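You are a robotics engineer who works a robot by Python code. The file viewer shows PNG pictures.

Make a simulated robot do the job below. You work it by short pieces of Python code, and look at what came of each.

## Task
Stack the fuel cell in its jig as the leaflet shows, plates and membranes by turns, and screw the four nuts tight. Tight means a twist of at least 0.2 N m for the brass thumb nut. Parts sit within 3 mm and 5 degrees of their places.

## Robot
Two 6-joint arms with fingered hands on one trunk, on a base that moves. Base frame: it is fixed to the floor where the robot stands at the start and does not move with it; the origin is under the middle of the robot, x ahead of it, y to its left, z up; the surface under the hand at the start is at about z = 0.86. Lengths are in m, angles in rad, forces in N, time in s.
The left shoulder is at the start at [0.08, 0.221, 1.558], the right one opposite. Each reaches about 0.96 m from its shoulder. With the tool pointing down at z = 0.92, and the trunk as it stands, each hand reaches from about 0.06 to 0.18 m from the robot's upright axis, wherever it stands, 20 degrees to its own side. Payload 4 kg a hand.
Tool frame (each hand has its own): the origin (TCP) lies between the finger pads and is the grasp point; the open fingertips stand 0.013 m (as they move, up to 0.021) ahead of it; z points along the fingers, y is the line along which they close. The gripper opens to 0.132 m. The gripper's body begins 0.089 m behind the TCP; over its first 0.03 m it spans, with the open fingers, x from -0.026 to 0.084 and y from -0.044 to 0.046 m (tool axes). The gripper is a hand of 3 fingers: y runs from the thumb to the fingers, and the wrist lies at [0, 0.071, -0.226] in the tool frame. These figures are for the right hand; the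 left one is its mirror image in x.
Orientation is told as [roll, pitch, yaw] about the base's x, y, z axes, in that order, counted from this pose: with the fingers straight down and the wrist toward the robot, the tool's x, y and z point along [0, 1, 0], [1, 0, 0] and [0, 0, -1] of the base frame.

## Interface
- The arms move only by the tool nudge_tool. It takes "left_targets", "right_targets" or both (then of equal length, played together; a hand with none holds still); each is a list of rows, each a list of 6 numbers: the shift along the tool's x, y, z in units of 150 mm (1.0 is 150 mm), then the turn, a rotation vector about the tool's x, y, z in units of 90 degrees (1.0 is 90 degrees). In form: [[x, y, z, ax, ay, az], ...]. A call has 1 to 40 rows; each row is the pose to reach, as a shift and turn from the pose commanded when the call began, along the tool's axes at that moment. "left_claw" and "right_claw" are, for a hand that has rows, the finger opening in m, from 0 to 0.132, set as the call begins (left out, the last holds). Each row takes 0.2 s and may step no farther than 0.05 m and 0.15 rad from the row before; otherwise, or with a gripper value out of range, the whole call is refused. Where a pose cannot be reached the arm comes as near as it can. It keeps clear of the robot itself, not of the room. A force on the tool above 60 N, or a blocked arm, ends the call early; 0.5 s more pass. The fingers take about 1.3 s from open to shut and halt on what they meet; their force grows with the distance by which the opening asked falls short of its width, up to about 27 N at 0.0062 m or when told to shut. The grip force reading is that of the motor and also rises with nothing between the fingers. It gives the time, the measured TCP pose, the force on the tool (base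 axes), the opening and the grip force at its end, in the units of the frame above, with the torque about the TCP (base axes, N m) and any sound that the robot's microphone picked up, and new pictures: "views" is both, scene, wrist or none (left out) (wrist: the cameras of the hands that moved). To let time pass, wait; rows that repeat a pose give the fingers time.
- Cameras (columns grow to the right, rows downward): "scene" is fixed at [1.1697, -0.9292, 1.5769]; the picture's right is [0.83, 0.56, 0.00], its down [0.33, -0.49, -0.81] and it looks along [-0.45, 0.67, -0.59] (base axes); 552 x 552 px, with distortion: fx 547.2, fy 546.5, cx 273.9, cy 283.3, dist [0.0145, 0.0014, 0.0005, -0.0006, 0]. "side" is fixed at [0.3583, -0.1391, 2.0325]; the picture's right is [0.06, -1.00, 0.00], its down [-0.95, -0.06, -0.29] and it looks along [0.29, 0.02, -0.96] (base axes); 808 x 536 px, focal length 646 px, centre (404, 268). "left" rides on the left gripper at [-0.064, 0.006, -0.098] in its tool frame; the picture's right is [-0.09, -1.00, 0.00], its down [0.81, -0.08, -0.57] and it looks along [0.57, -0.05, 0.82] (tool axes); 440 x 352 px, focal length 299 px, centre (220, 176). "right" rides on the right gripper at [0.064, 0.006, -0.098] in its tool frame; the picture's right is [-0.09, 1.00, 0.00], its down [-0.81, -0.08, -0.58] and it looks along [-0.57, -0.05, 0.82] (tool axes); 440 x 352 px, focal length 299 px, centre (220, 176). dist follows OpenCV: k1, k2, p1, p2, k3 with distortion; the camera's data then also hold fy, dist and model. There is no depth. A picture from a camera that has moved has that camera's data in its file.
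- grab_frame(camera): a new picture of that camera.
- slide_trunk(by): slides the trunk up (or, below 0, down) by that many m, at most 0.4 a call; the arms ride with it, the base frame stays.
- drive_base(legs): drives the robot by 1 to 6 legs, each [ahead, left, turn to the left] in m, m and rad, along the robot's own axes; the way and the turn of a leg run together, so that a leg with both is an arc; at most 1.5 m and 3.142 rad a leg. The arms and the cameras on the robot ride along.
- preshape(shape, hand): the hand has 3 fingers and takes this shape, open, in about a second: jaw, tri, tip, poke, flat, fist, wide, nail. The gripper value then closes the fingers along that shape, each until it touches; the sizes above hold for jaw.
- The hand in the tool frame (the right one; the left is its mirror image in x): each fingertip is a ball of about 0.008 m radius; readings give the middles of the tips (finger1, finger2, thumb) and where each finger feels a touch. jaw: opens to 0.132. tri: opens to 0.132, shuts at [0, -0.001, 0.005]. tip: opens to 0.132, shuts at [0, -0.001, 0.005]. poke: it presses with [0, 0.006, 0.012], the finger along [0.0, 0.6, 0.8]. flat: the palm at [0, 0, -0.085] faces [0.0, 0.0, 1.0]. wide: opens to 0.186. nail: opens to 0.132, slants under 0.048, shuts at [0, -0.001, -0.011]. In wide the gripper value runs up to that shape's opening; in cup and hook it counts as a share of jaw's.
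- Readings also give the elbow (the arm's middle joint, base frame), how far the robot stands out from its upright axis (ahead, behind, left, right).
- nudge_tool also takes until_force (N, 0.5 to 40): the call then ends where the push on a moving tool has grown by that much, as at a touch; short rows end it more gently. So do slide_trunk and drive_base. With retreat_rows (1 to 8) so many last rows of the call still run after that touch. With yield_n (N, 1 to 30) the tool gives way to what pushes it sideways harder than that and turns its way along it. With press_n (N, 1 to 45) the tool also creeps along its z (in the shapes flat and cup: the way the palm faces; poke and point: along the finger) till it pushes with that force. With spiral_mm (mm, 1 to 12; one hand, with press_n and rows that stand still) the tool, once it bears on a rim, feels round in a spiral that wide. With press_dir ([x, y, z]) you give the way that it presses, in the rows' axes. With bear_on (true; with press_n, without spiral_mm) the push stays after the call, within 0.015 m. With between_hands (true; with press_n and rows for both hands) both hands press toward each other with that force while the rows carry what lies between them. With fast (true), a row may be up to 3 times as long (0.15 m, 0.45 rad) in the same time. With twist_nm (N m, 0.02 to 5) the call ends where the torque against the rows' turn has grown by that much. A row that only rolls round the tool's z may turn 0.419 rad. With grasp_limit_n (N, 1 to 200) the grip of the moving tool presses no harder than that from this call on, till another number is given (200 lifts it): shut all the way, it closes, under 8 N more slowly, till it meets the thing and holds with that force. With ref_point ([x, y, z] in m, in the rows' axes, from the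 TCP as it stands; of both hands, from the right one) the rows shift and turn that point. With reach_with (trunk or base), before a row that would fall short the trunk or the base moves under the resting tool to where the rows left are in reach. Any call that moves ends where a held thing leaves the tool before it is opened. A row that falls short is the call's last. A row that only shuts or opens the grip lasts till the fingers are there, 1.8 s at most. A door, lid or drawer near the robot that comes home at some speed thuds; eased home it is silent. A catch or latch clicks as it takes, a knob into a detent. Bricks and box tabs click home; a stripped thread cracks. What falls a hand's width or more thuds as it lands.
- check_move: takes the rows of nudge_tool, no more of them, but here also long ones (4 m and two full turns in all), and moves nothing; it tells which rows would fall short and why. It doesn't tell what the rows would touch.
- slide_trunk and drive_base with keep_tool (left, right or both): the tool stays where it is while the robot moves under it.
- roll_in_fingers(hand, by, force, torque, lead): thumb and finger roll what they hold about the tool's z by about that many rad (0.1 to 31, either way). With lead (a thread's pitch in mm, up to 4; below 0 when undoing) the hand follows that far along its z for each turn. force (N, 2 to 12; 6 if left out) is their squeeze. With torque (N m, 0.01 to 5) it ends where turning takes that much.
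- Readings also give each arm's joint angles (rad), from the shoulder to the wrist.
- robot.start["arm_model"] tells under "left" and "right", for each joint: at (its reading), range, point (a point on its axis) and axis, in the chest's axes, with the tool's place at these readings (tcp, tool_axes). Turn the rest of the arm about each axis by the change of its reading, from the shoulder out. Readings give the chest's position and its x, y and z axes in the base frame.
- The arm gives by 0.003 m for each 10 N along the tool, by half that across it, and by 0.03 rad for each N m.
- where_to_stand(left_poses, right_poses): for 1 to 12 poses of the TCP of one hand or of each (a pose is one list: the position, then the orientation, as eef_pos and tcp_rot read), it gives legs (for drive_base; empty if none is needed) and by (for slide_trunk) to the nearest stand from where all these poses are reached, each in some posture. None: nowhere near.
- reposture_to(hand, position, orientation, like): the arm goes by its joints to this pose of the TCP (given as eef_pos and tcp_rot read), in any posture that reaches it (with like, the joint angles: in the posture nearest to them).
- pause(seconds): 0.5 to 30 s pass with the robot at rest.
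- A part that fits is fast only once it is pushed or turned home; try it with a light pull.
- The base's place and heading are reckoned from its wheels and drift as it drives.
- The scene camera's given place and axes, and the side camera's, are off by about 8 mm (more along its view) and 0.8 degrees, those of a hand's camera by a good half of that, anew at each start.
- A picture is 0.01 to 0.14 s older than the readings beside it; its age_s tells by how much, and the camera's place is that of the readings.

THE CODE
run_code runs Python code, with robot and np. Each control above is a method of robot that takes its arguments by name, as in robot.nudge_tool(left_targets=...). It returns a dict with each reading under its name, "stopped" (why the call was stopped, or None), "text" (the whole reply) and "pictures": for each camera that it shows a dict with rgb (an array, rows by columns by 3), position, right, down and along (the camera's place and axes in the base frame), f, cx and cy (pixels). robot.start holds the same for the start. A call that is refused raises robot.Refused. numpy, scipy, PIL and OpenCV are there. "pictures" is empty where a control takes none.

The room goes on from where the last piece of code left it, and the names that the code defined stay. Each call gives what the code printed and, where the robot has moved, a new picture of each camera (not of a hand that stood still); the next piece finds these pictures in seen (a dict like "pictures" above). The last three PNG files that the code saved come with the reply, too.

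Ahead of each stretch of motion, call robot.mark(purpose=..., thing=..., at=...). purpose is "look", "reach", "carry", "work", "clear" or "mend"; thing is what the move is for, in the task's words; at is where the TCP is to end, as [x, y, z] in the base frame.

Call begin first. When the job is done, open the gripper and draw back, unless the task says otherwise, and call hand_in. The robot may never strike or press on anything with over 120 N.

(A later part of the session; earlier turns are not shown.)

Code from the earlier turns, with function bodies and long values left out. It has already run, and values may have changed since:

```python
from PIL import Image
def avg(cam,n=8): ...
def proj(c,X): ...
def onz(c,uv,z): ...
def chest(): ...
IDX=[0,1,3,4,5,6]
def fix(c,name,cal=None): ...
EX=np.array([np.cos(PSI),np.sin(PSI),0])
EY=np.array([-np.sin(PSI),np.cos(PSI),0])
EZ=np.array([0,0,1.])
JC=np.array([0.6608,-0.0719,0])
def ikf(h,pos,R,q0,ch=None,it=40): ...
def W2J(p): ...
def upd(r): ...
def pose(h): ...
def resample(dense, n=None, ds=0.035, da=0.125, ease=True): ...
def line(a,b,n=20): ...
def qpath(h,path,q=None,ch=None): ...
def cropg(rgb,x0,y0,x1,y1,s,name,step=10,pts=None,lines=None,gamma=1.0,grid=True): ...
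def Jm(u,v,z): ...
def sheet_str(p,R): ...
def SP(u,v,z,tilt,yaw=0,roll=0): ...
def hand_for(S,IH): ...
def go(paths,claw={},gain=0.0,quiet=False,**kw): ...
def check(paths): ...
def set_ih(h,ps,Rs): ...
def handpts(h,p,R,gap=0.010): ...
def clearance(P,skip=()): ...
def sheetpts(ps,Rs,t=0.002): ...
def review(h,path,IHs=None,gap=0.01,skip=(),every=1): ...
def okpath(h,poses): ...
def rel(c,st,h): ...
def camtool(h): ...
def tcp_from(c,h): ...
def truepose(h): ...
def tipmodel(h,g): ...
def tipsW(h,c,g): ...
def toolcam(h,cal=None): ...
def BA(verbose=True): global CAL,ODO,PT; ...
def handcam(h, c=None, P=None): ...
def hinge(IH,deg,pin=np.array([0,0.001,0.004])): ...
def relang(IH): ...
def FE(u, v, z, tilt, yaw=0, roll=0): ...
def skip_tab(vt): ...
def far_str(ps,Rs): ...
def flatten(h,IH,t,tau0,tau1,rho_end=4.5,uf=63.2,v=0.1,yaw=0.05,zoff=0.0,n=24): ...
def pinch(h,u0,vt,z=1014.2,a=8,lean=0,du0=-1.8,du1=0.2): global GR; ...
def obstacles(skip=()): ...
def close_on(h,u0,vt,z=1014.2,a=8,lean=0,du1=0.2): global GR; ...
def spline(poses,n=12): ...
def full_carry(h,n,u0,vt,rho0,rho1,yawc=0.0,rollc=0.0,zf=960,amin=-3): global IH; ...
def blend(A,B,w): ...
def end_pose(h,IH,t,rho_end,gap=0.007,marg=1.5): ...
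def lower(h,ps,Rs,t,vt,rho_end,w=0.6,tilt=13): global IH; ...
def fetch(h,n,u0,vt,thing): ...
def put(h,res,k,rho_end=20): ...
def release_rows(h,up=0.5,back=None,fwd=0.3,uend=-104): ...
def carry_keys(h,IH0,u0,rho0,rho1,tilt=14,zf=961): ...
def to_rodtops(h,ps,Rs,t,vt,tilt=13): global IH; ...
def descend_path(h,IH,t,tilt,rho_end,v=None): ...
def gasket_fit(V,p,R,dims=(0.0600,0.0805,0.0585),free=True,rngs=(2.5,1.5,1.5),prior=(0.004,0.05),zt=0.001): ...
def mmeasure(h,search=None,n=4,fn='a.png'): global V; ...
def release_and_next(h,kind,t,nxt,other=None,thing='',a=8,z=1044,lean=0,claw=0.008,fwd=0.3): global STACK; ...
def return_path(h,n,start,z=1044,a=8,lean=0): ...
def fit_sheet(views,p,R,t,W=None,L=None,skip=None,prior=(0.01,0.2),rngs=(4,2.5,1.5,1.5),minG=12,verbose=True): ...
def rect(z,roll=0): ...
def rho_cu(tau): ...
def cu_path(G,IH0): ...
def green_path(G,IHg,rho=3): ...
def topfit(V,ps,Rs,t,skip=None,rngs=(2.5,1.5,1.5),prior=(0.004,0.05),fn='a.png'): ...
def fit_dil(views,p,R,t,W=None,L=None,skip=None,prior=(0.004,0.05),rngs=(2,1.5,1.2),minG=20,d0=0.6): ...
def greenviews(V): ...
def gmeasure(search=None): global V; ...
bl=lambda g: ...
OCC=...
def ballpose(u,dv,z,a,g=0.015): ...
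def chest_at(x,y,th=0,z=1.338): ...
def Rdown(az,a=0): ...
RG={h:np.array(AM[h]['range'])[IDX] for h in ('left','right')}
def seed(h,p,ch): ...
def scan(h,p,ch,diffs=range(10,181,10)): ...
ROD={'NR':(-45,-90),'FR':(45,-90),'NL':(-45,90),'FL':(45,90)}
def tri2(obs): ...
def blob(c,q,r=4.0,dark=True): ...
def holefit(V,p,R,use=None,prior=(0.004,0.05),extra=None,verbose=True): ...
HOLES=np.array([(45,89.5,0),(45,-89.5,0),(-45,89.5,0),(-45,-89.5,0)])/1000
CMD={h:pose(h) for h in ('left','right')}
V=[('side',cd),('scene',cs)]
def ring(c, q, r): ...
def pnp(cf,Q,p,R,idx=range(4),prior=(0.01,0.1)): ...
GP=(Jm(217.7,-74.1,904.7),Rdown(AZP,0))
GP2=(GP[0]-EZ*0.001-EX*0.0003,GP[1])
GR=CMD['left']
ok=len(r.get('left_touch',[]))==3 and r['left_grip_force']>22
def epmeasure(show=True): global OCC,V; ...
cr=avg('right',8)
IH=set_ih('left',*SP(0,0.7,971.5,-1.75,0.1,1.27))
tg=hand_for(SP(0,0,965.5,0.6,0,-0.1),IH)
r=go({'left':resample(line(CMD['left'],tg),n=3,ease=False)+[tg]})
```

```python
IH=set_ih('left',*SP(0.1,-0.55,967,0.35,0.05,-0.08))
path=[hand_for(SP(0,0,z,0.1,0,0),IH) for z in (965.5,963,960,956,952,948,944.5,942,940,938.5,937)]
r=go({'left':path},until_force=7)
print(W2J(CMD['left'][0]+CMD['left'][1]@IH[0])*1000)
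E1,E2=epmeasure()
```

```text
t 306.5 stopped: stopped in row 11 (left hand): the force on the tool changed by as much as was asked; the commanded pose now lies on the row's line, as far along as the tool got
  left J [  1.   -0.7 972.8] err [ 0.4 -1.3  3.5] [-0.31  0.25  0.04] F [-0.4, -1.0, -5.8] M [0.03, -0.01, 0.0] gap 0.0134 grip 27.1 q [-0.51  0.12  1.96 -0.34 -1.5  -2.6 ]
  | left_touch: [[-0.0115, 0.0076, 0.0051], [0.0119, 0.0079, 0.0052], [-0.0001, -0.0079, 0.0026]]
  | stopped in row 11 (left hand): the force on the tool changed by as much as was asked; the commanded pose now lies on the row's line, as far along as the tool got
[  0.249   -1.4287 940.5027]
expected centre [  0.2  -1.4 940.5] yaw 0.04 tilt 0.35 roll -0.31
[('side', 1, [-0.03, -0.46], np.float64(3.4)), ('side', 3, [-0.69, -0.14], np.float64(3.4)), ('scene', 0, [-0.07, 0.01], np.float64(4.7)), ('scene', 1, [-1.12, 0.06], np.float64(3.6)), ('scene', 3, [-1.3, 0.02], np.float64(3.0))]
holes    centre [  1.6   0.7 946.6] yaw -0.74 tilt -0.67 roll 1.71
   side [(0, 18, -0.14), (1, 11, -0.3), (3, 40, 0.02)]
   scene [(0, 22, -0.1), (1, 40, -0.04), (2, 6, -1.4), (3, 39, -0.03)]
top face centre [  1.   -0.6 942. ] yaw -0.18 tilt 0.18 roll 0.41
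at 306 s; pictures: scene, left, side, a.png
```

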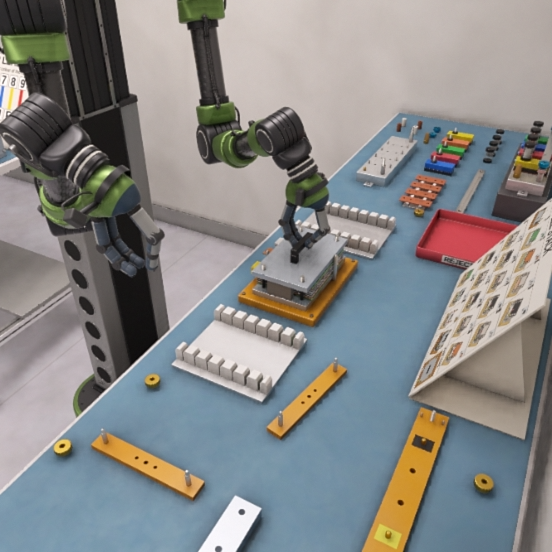

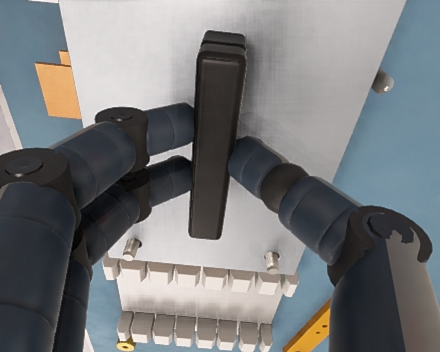

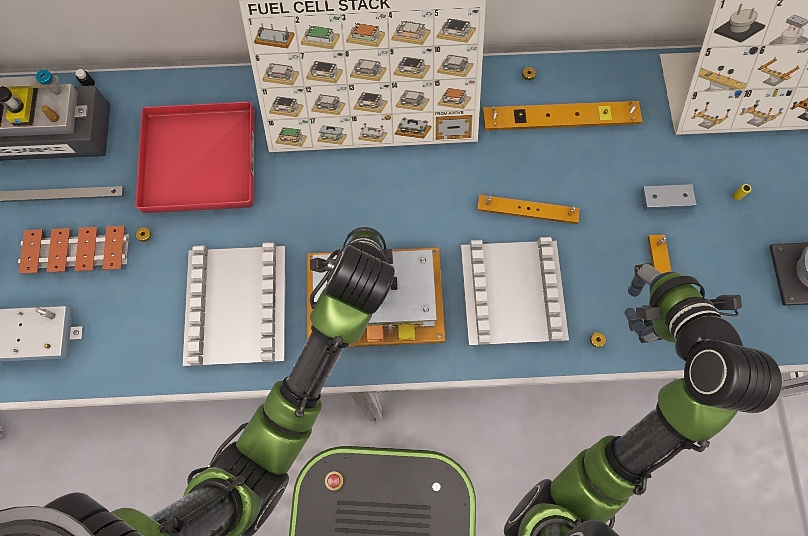

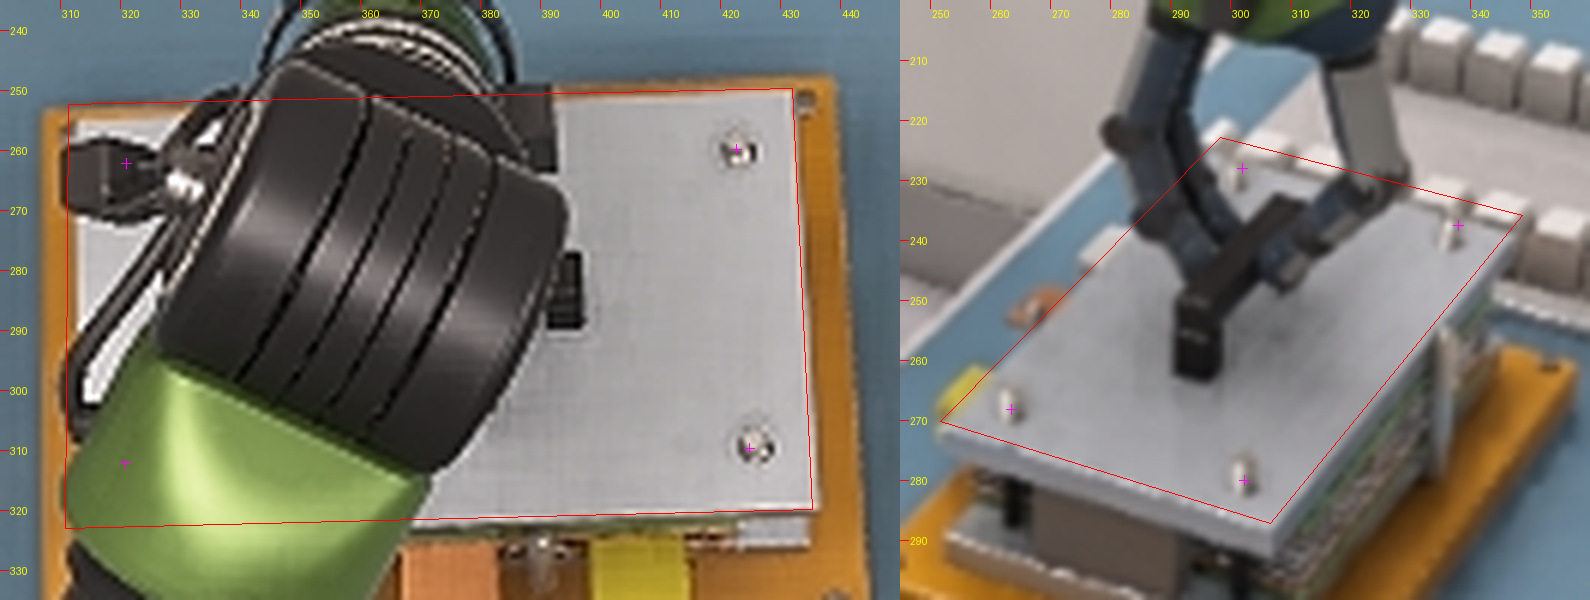

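```python
p,R=CMD['left']
r=go({'left':[(p-EZ*0.0012,R),(p-EZ*0.0024,R),(p-EZ*0.0024,R)]})
p,R=CMD['left']; N2=np.array(PT['nut2']); print(N2, PT['nut1'], PT['nut3'], PT['nut4'])
K=[(p+EZ*0.004,R),(p+EZ*0.035,R),(Jm(25,90,1035),Rdown(16)),(Jm(110,330,1010),Rdown(45)),(np.r_[N2[:2],0.965],Rdown(58))]
path=[(p,R),(p+EZ*0.001,R)]+resample(spline(K),ds=0.042,da=0.12)
print(qpath('left',path)[::3].round(2))
if check({'left':path}):
    robot.mark(purpose="clear",thing="end plate",at=list(map(float,path[-1][0])))
    r=go({'left':path},claw={'left':0.04})
    V=[(c,avg(c,8)) for c in ('side','scene')]
    a,b=fit_sheet(V,*SP(0.5,0,940.5,0),0.0002,W=0.2134,L=0.127,rngs=(1.5,1.2),prior=(0.003,0.02)); print('top face',sheet_str(a,b))
    cr=avg('right',8); cropg(cr['rgb'],140,170,290,330,7,'b.png',gamma=0.9)
```

```text
t 307.2 stopped: None
  left J [  0.9  -0.7 972.6] err [-0.1  0.   2.2] [-0.   -0.11  0.  ] F [-0.9, -0.1, -1.8] M [0.03, 0.01, 0.0] gap 0.0134 grip 27.1 q [-0.51  0.12  1.96 -0.34 -1.5  -2.6 ]
  | left_touch: [[-0.0116, 0.0076, 0.005], [0.0122, 0.0088, 0.0052], [0.0004, -0.008, 0.0025]]
[0.7568 0.3795 0.8757] [ 0.6069 -0.481   0.8757] [ 0.5924 -0.6638  0.8757] [ 1.1577 -0.3534  0.8757]
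[[-0.5   0.13  1.93 -0.33 -1.49 -2.6   0.  ]
 [-0.49  0.17  2.02 -0.33 -1.6  -2.65  0.  ]
 [-0.26  0.15  2.1  -0.36 -1.64 -2.7   0.  ]
 [-0.    0.19  2.02 -0.34 -1.59 -2.71  0.  ]
 [ 0.22  0.28  1.83 -0.35 -1.51 -2.67  0.  ]
 [ 0.38  0.39  1.56 -0.38 -1.36 -2.57  0.  ]]
every row is in reach
t 313.4 stopped: None
  left J [141.7 438.5 966.2] err [-2.   1.1  1.2] [ 0.16 -0.35 -0.33] F [-0.2, 0.5, 0.3] M [0.02, 0.01, 0.03] gap 0.0396 grip 0.1 q [ 0.4   0.38  1.56 -0.38 -1.35 -2.57]
   side [(0, 40, -0.14), (1, 40, -0.13), (2, 40, 0.18), (3, 40, 0.32)]
   scene [(0, 38, -0.03), (1, 40, -0.05), (2, 29, -0.08), (3, 40, 0.02)]
top face centre [  1.   -0.9 941.7] yaw 0.12 tilt 0.17 roll -0.02
at 313 s; pictures: scene, left, side, b.png
```

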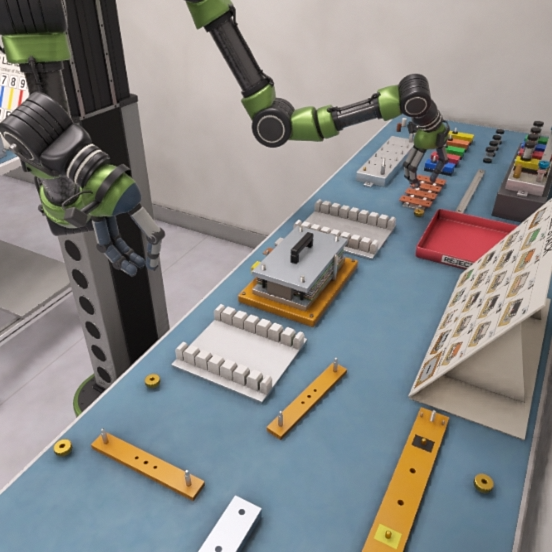

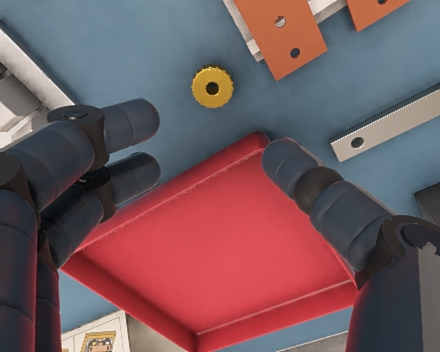

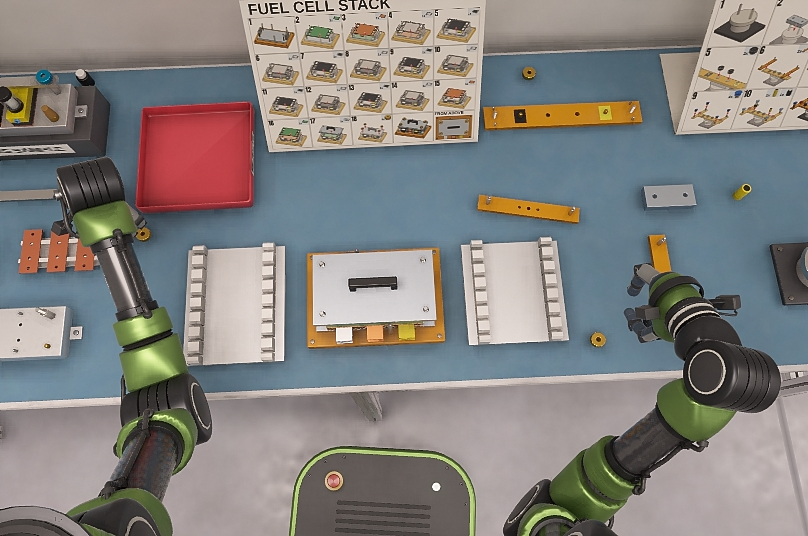

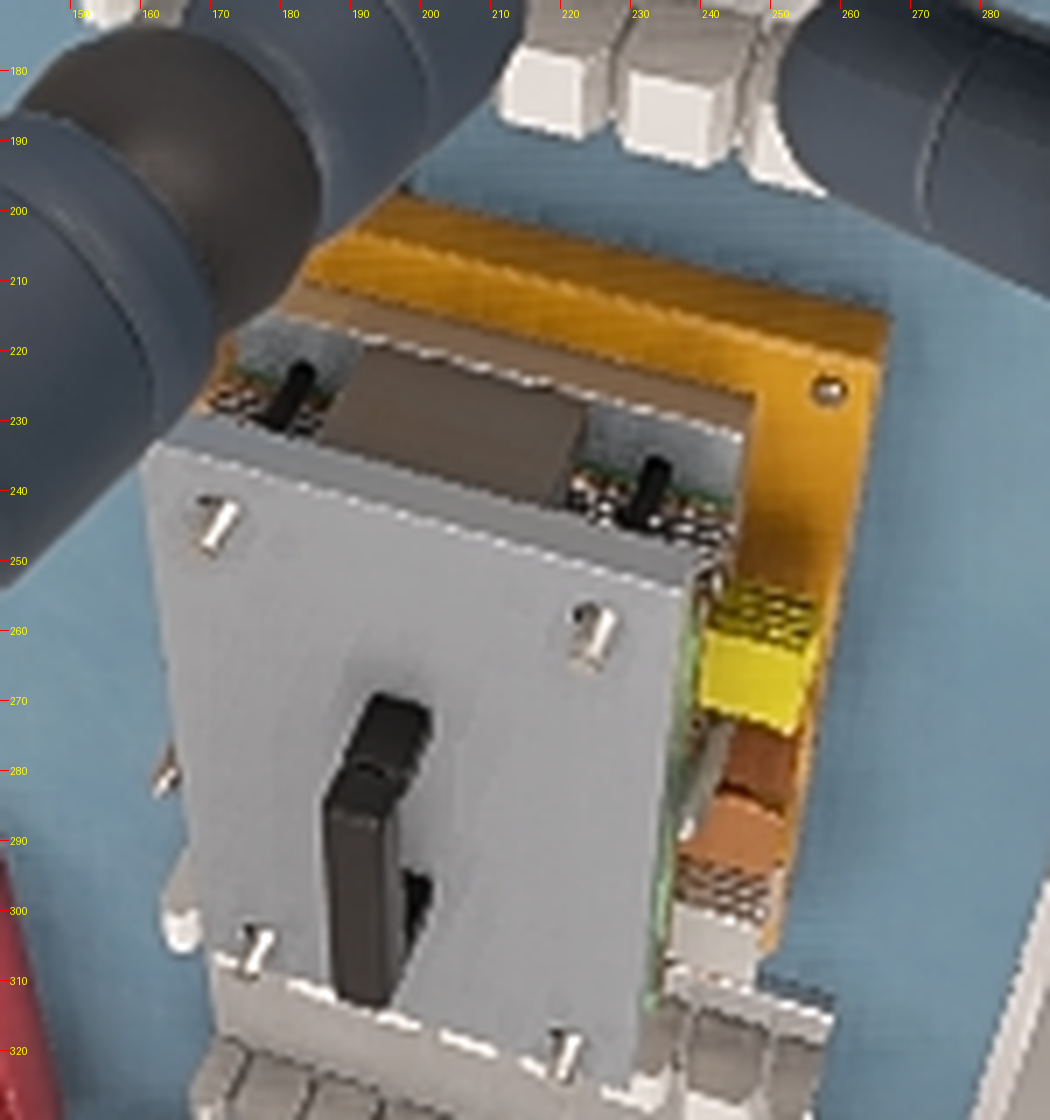

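```python
robot.mark(purpose="reach",thing="first brass thumb nut",at=[0.6069,-0.481,0.876])
r=upd(robot.preshape(shape='tip',hand='right')); print('\n'.join(l for l in r['text'].split('\n') if l.startswith('right') or not l.startswith('left')))
cd=avg('side',16); cropg(cd['rgb'],305,108,480,148,9,'a.png',grid=False)
cl=avg('left',6); cr=avg('right',6); cs=avg('scene',10)
A=np.hstack([np.array(cropg(cl['rgb'],180,55,245,120,8,None,gamma=0.8)),np.array(cropg(cr['rgb'],283,2,335,54,10,None)),np.array(cropg(cs['rgb'],44,428,84,468,13,None,gamma=0.8))]); Image.fromarray(A).save('b.png')
Image.fromarray(cr['rgb']).resize((880,704)).save('c.png')
```

```text
clock: 314.2
right_eef_pos: [0.6136, -0.4696, 1.12]
right_tcp_rot: [0.006, 0.313, -2.899]
right_ft_force: [-0.3, 0.1, -0.1]
right_moment: [-0.03, -0.04, 0.0]
right_finger_gap: 0.1314
right_grip_force: 0.1
right_shape: tip
right_fingertips: [[0.0122, 0.0731, 0.0062], [-0.0122, 0.073, 0.0059], [-0.0008, -0.073, 0.0048]]
right_joint angles: [0.677, 0.045, 0.0, 2.442, 0.74, -1.674, 2.63]
right_elbow: [0.2877, -0.3542, 1.0671]
trunk travel left (down, up): [-0.691, 0.149]
robot x, y, heading: [0.1656, -0.0971, 0.006]
stands out: [0.637, 0.29, 0.541, 0.471]
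chest position: [0.1703, -0.1001, 1.4387]
chest axes: [[1.0, 0.0056, -0.0022], [-0.0056, 1.0, -0.0001], [0.0021, 0.0002, 1.0]]
at 314 s; pictures: scene, right, side, a.png, b.png, c.png
```

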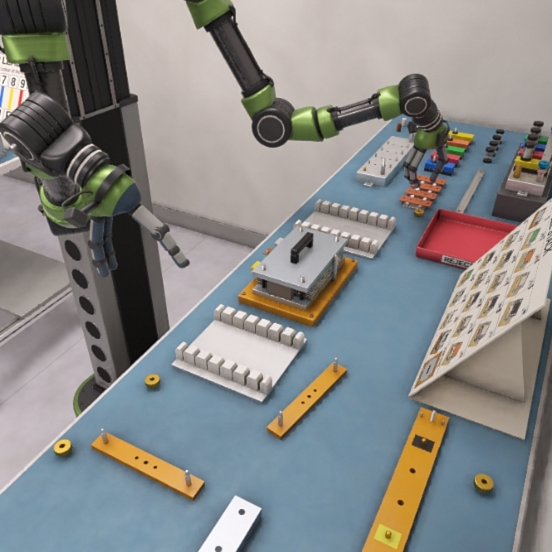

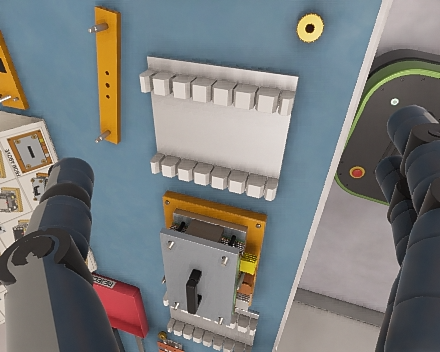

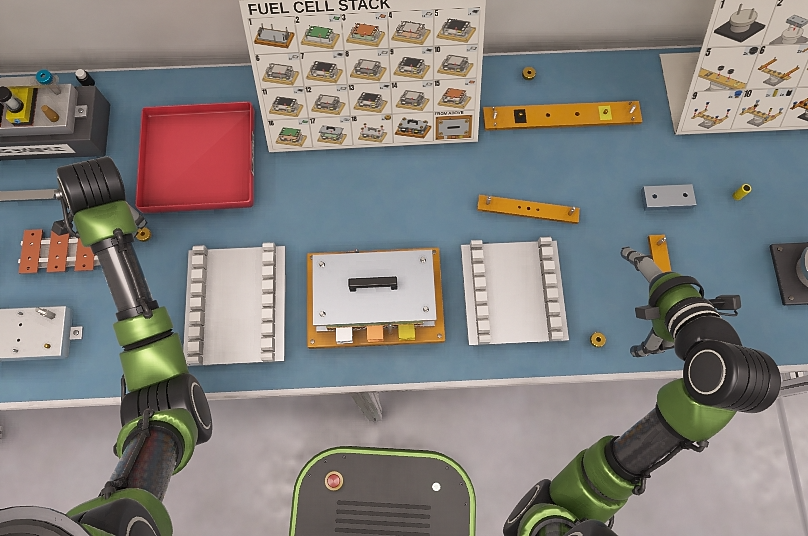

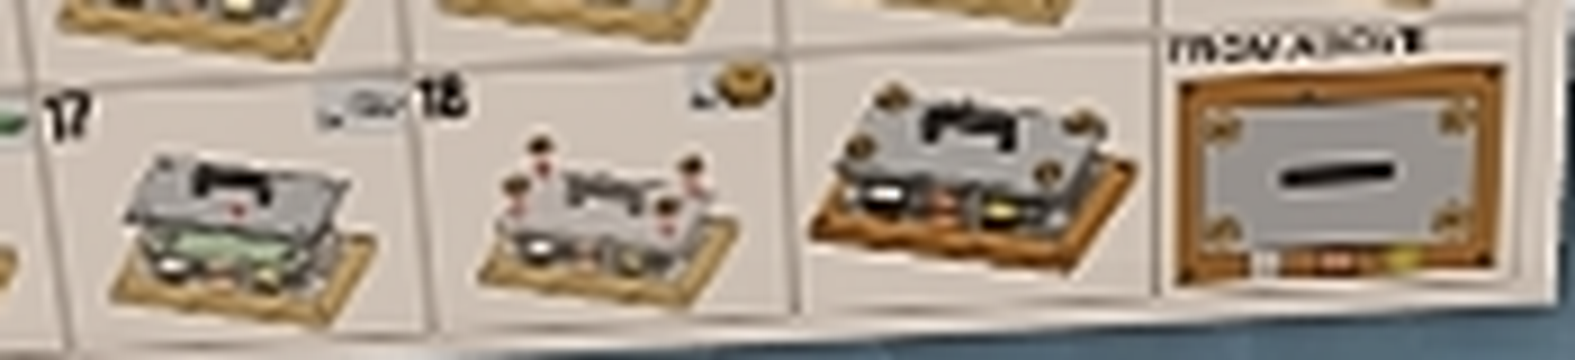

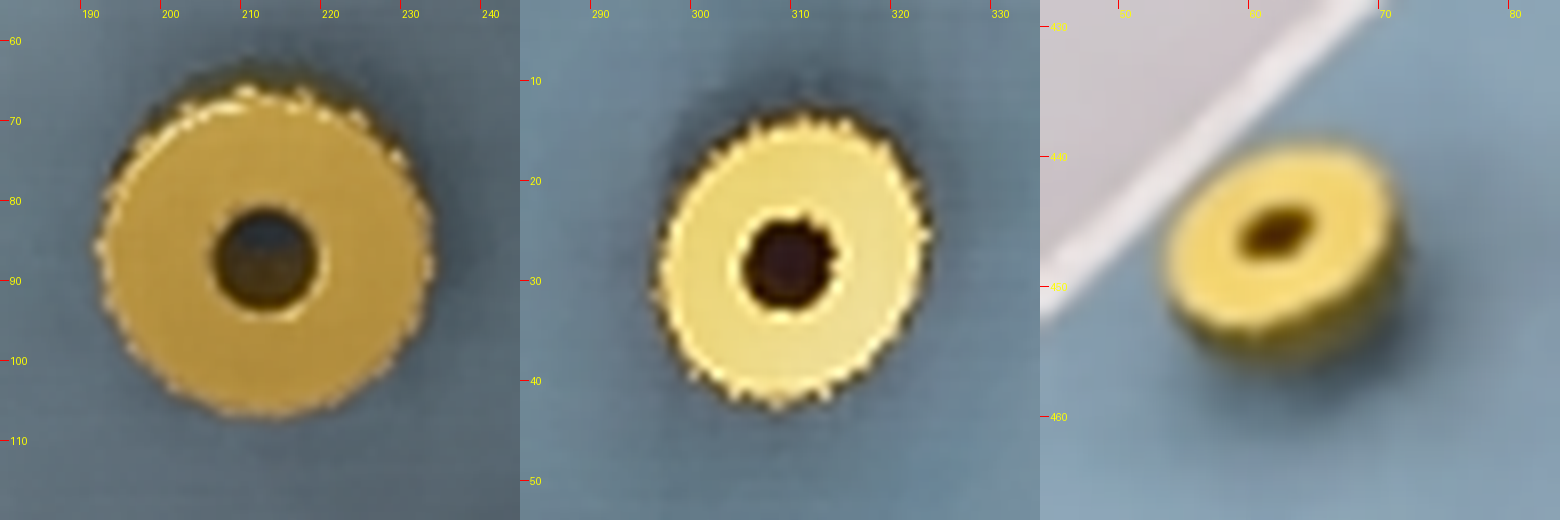

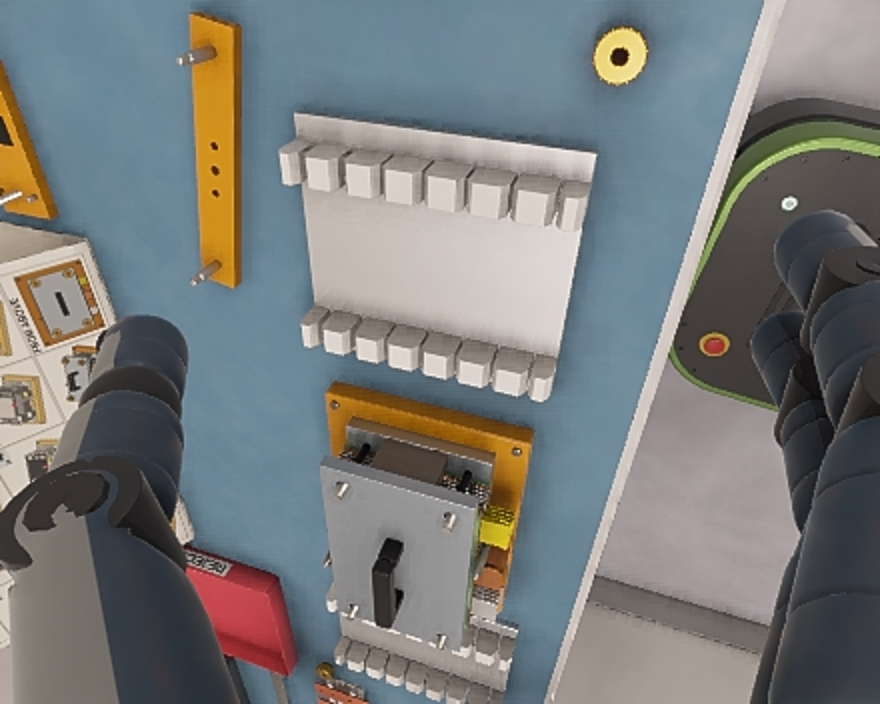

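```python
PTOP=941.7
def clear2(P):
    Q=np.c_[(P[:,:3]-JC)@EX,(P[:,:3]-JC)@EY,P[:,2]]*1000; best=(1e9,None)
    B={'handle':([-6,-42,PTOP],[8,40,PTOP+33.7]),'pinN':([-73,-31,880],[-65,-23,945.5]),'pinF':([65,24,880],[73,32,945.5])}
    for k,(lo,hi) in B.items():
        d=np.maximum(np.maximum(np.array(lo)-Q,Q-np.array(hi)),0); m=(np.linalg.norm(d,axis=1)-P[:,3]*1000).min()
        if m<best[0]: best=(round(float(m),1),k)
    return best
ch=chest()
for h,k in [('right','NR'),('left','FL'),('right','NL'),('left','NL'),('right','FR')]:
    p=Jm(*ROD[k],954); q,az=seed(h,p,ch); out=[]
    for d in (20,30,40,50,60,70):
        q,e=ikf(h,p,Rdown(az+d),q,ch,it=80); m=np.minimum(q[IDX]-RG[h][:,0],RG[h][:,1]-q[IDX])
        out.append('%d: m%.2f(%d) c%.0f'%(az+d,m.min(),m.argmin(),clear2(handpts(h,p,Rdown(az+d),0.032))[0]))
    print(h,k,' | '.join(out))
CMD['right']=pose('right')
N1=np.array(PT['nut1'])
K=[CMD['right'],(np.r_[N1[:2]+[0.002,0.002],1.0],Rdown(17,5)),(np.r_[N1[:2],0.915],Rdown(18))]
path=resample(spline(K),ds=0.04); print(qpath('right',path)[::2].round(2))
if check({'right':path}):
    r=go({'right':path+[path[-1]]},claw={'right':0.04}); print(r['right_fingertips'])
```

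```text
right NR 42: m0.24(5) c13 | 52: m0.41(5) c9 | 62: m0.49(4) c9 | 72: m0.41(4) c13 | 82: m0.31(4) c20 | 92: m0.21(4) c27
left FL 7: m0.24(5) c28 | 17: m0.42(5) c21 | 27: m0.52(4) c15 | 37: m0.44(4) c11 | 47: m0.35(4) c10 | 57: m0.25(4) c14
right NL 62: m0.23(5) c40 | 72: m0.41(5) c35 | 82: m0.55(4) c29 | 92: m0.46(4) c22 | 102: m0.37(4) c16 | 112: m0.28(4) c12
left NL 3: m0.25(5) c38 | 13: m0.42(2) c46 | 23: m0.44(2) c51 | 33: m0.39(4) c54 | 43: m0.29(4) c49 | 53: m0.19(4) c44
right FR 39: m0.24(5) c44 | 49: m0.42(5) c49 | 59: m0.55(4) c50 | 69: m0.47(4) c46 | 79: m0.38(4) c40 | 89: m0.28(4) c33
[[ 0.65  0.04  2.41  0.71 -1.66  2.61  0.  ]
 [ 0.62 -0.    2.29  0.63 -1.64  2.51  0.  ]
 [ 0.59 -0.04  2.15  0.56 -1.56  2.42  0.  ]
 [ 0.56 -0.07  2.01  0.52 -1.46  2.34  0.  ]]
every row is in reach
t 317.1 stopped: None
  right J [ -95.6 -404.3  916.3] err [ 1.9 -2.2  1.3] [-0.07 -0.25 -0.15] F [0.5, 0.3, -0.2] M [0.0, -0.03, 0.04] gap 0.0401 grip 0.0 q [ 0.57 -0.08  2.    0.53 -1.44  2.32]
[[0.0116, 0.0275, 0.0052], [-0.0119, 0.0277, 0.0053], [0.0001, -0.0285, 0.0038]]
at 317 s; pictures: scene, right, side
```

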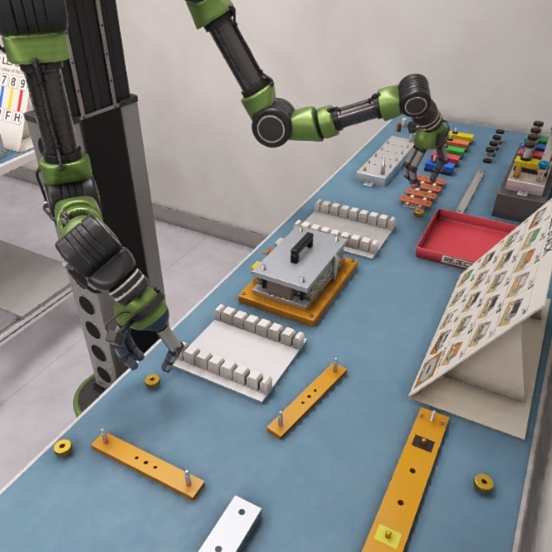

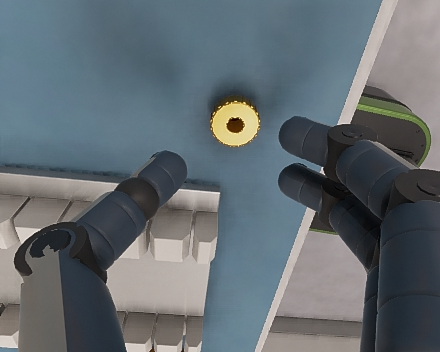

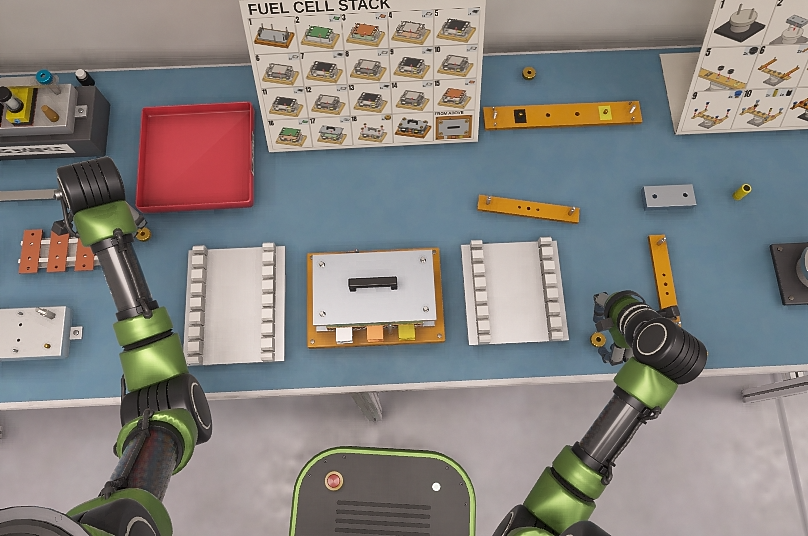

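```python
def nutview(h,X,fn='a.png',n=6,s=9,half=50,Rr=0.013,show=True,down=(0.010,)):
    c=avg(h,n); cf=handcam(h); q0=proj(cf,X)[0]; dist=(X-cf['position'])@cf['along']
    q,ax=ring(c,q0,0.0041*299/dist); P=onz(cf,q,X[2])
    if show:
        th=np.linspace(0,2*np.pi,60); circ=lambda r_,dz: proj(cf,P+np.c_[r_*np.cos(th),r_*np.sin(th),0*th-dz])
        cropg(c['rgb'],int(q[0])-half,int(q[1])-half,int(q[0])+half,int(q[1])+half,s,fn,lines=[circ(Rr,0),circ(0.0041,0)]+[(circ(Rr,d_),(0,255,0)) for d_ in down],pts=[q0],gamma=0.7)
    print('hole px',q.round(1),'dia mm',np.round(np.array(ax)*dist/299*1000,1),'offset from expected (mm, world)',((P-X)*1000).round(1)); return P
N1h=nutview('right',N1)
```

```text
hole px [235.6 125.3] dia mm [8.1 9.5] offset from expected (mm, world) [-2.  -2.8  0. ]
at 317 s; pictures: a.png
```

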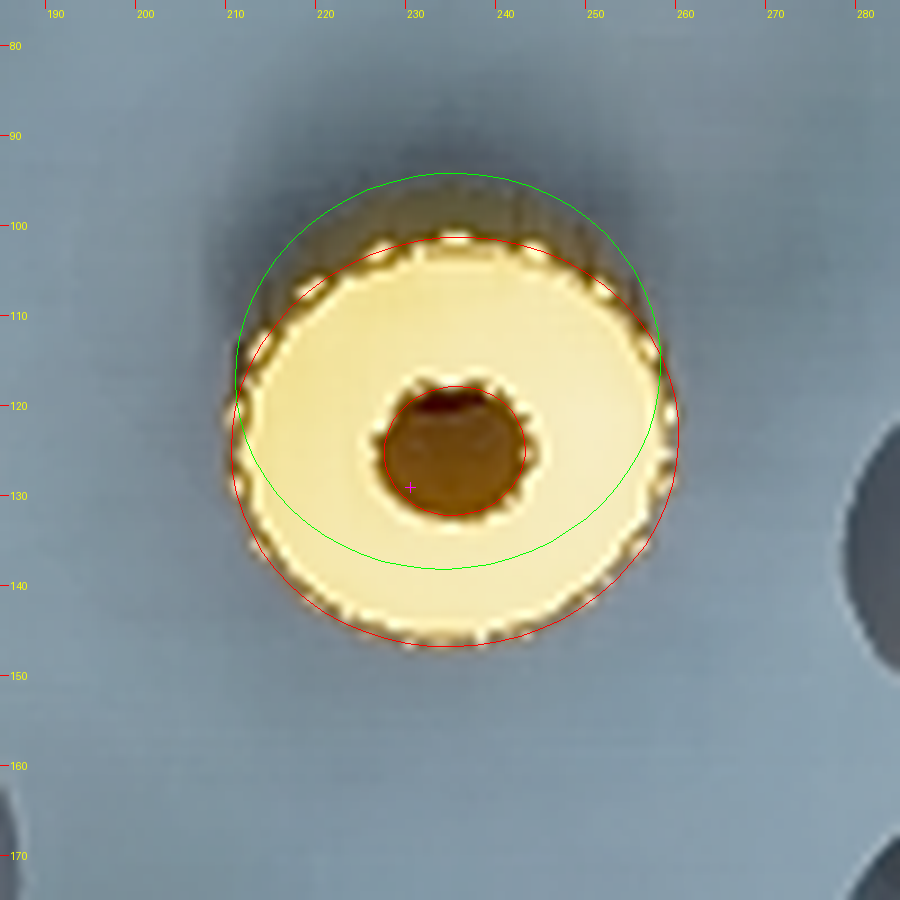

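```python
def adir(az): return np.array([np.cos(np.radians(az)),np.sin(np.radians(az)),0])
def nutgrip(N,az,z=0.8762): return (np.r_[(N+adir(az)*0.0012)[:2],z],Rdown(az))
GP=nutgrip(N1h,18)
path=resample(spline([CMD['right'],(GP[0]+EZ*0.015,GP[1]),GP]),n=5)
r=go({'right':path+[GP]})
N1b=nutview('right',N1h)
cs=avg('scene',6); cropg(cs['rgb'],120,345,190,405,10,'b.png',gamma=0.8)
```

```text
t 318.6 stopped: None
  right J [ -97.1 -405.7  876.3] err [ 1.5 -1.2  0.1] [-0.07 -0.25 -0.15] F [-0.9, -0.1, 0.4] M [-0.01, 0.0, 0.01] gap 0.0401 grip 0.2 q [ 0.58 -0.1   1.89  0.54 -1.34  2.25]
hole px [236.5 170.7] dia mm [7.4 9.2] offset from expected (mm, world) [-0.1  0.1  0. ]
at 319 s; pictures: scene, right, side, a.png, b.png
```

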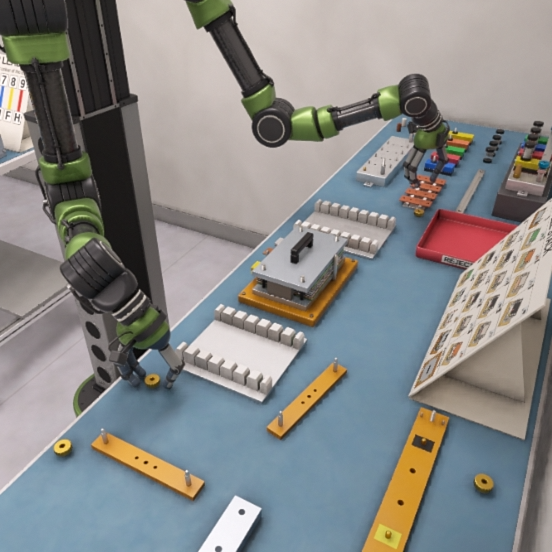

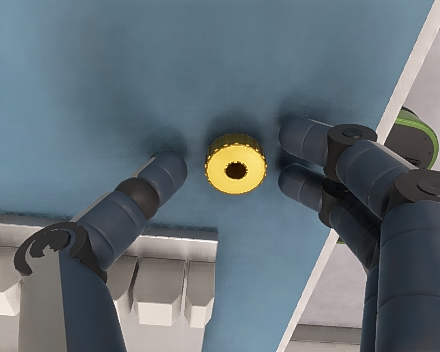

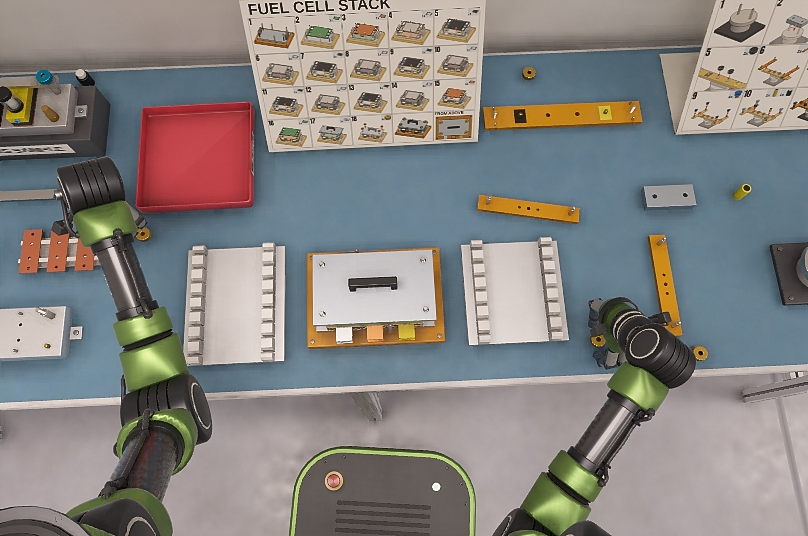

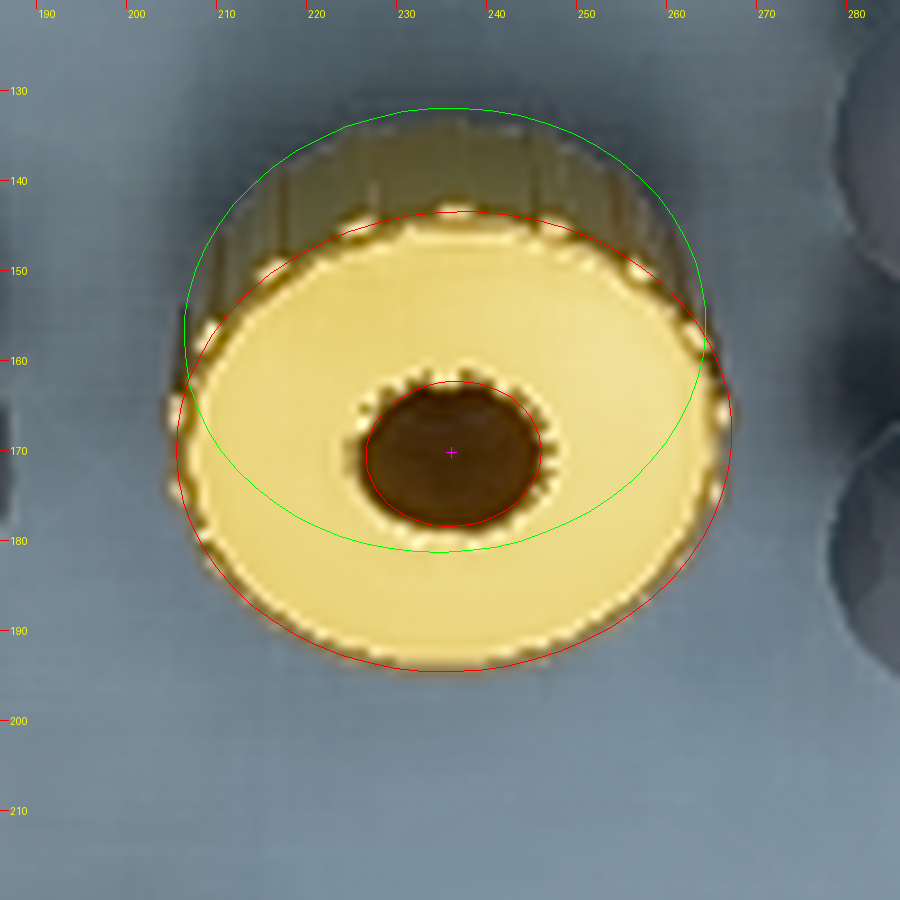

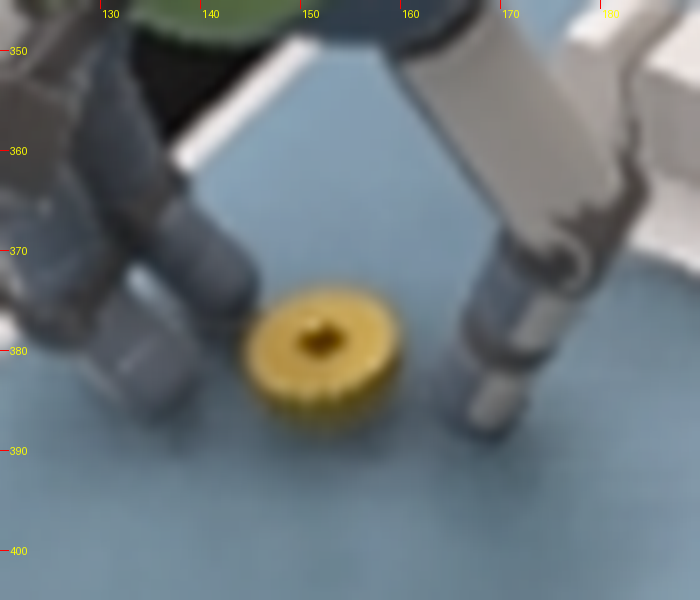

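```python
r=go({'right':[GP]*3},claw={'right':0.0},grasp_limit_n=10); print(r['right_fingertips'])
def nut_carry(h,k,az1,zh=0.990,mid=None):
    p,R=CMD[h]; az0=np.degrees(np.arctan2(-R[1,1],-R[0,1])); T=Jm(*ROD[k],0)+adir(az1)*0.0012; T[2]=zh
    f=lambda s,z,sa=None: (np.r_[(p+(T-p)*s)[:2],z],Rdown(az0+(az1-az0)*(s if sa is None else sa)))
    K=[(p,R),(p+EZ*0.008,R),f(0.05,0.925),f(0.35,0.992),f(0.75,1.012),f(0.97,1.0,1.0),f(1,zh)]
    if mid: K=K[:2]+mid+K[-2:]
    D=spline(K); return [D[6],D[12]]+resample(D[12:],ds=0.04,da=0.12)[1:]
if len([x for x in r.get('right_touch',[]) if isinstance(x,list)])==3:
    path=nut_carry('right','NR',68); print(qpath('right',path)[::3].round(2),min(clear2(handpts('right',*x,0.022)) for x in path))
    if check({'right':path}):
        robot.mark(purpose="carry",thing="first brass thumb nut",at=list(map(float,Jm(-45,-90,967))))
        r=go({'right':path+[path[-1]]})
```

```text
t 320.2 stopped: None
  right J [ -97.1 -405.6  876. ] err [ 1.5 -1.1 -0.2] [-0.07 -0.25 -0.15] F [-0.9, 0.7, 0.7] M [0.0, -0.01, 0.02] gap 0.0176 grip 6.7 q [ 0.58 -0.1   1.89  0.54 -1.34  2.25]
  | right_touch: [[0.0073, 0.0092, 0.005], [-0.0067, 0.0117, 0.005], [0.0001, -0.0118, 0.0034]]
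[[0.0118, 0.015, 0.0045], [-0.0125, 0.0162, 0.0051], [-0.0008, -0.018, 0.0042]]
[[ 0.57 -0.09  1.9   0.53 -1.35  2.27  0.  ]
 [ 0.48 -0.08  2.1   0.52 -1.54  2.36  0.  ]
 [ 0.22 -0.05  2.23  0.53 -1.68  2.43  0.  ]
 [-0.08  0.01  2.2   0.54 -1.71  2.44  0.  ]
 [-0.25  0.04  2.09  0.54 -1.65  2.39  0.  ]] (31.1, 'handle')
every row is in reach
t 323.6 stopped: None
  right J [-45.2 -90.5 991.4] err [-0.7 -1.6  1.4] [-0.11 -0.2  -0.01] F [0.0, -0.9, -1.0] M [-0.01, -0.01, 0.03] gap 0.0164 grip 7.2 q [-0.24  0.03  2.11  0.55 -1.66  2.39]
  | right_touch: [[0.0069, 0.0102, 0.0048], [-0.0075, 0.0108, 0.0047], [0.0003, -0.011, 0.0034]]
at 324 s; pictures: scene, right, side
```

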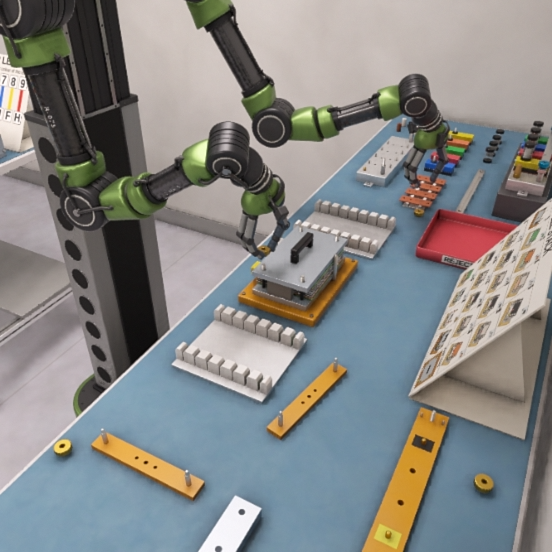

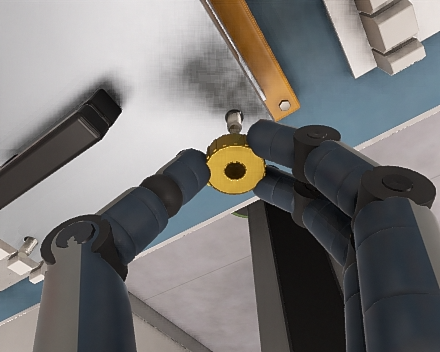

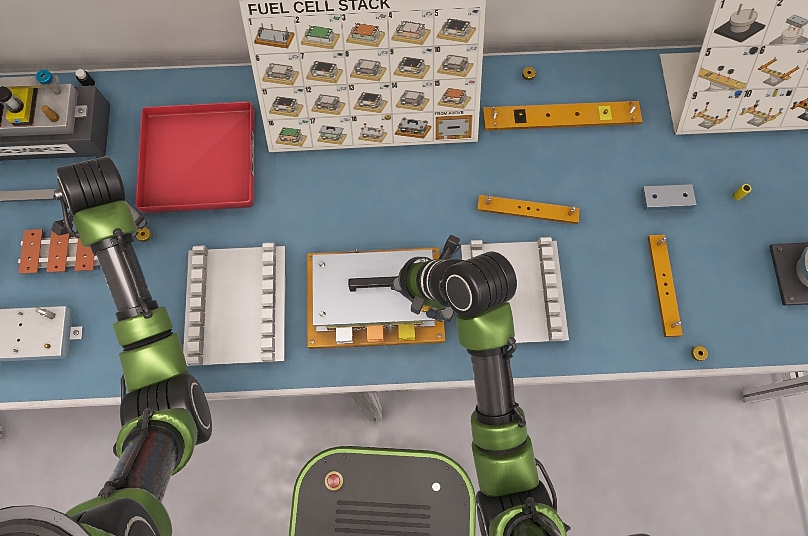

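```python
def rodview(h,k,fn='b.png',dz=0.0):
    c=avg(h,8); cf=handcam(h); X=Jm(*ROD[k],952.3+dz); q0=proj(cf,X)[0]; th=np.linspace(0,2*np.pi,40)
    circ=lambda r_,z: proj(cf,np.c_[X[0]+r_*np.cos(th),X[1]+r_*np.sin(th),0*th+z])
    cropg(c['rgb'],int(q0[0])-22,int(q0[1])-26,int(q0[0])+22,int(q0[1])+18,20,fn,step=2,lines=[circ(0.004,X[2]),(circ(0.005,PTOP/1000+dz/1000),(0,255,0))],gamma=1.0); print('rod expected px',q0.round(2)); return c,cf
p,R=CMD['right']; Nn=nutview('right',p+R@np.array([0,0.0012,0.0005])); NIH=R.T@(Nn-p); print('nut top in tool',NIH*1000)
c,cf=rodview('right','NR')
```

```text
hole px [235.4 170.7] dia mm [7.5 9.2] offset from expected (mm, world) [0.  0.4 0. ]
nut top in tool [-0.1448  0.8381  0.5   ]
rod expected px [233.03 130.44]
at 324 s; pictures: a.png, b.png
```

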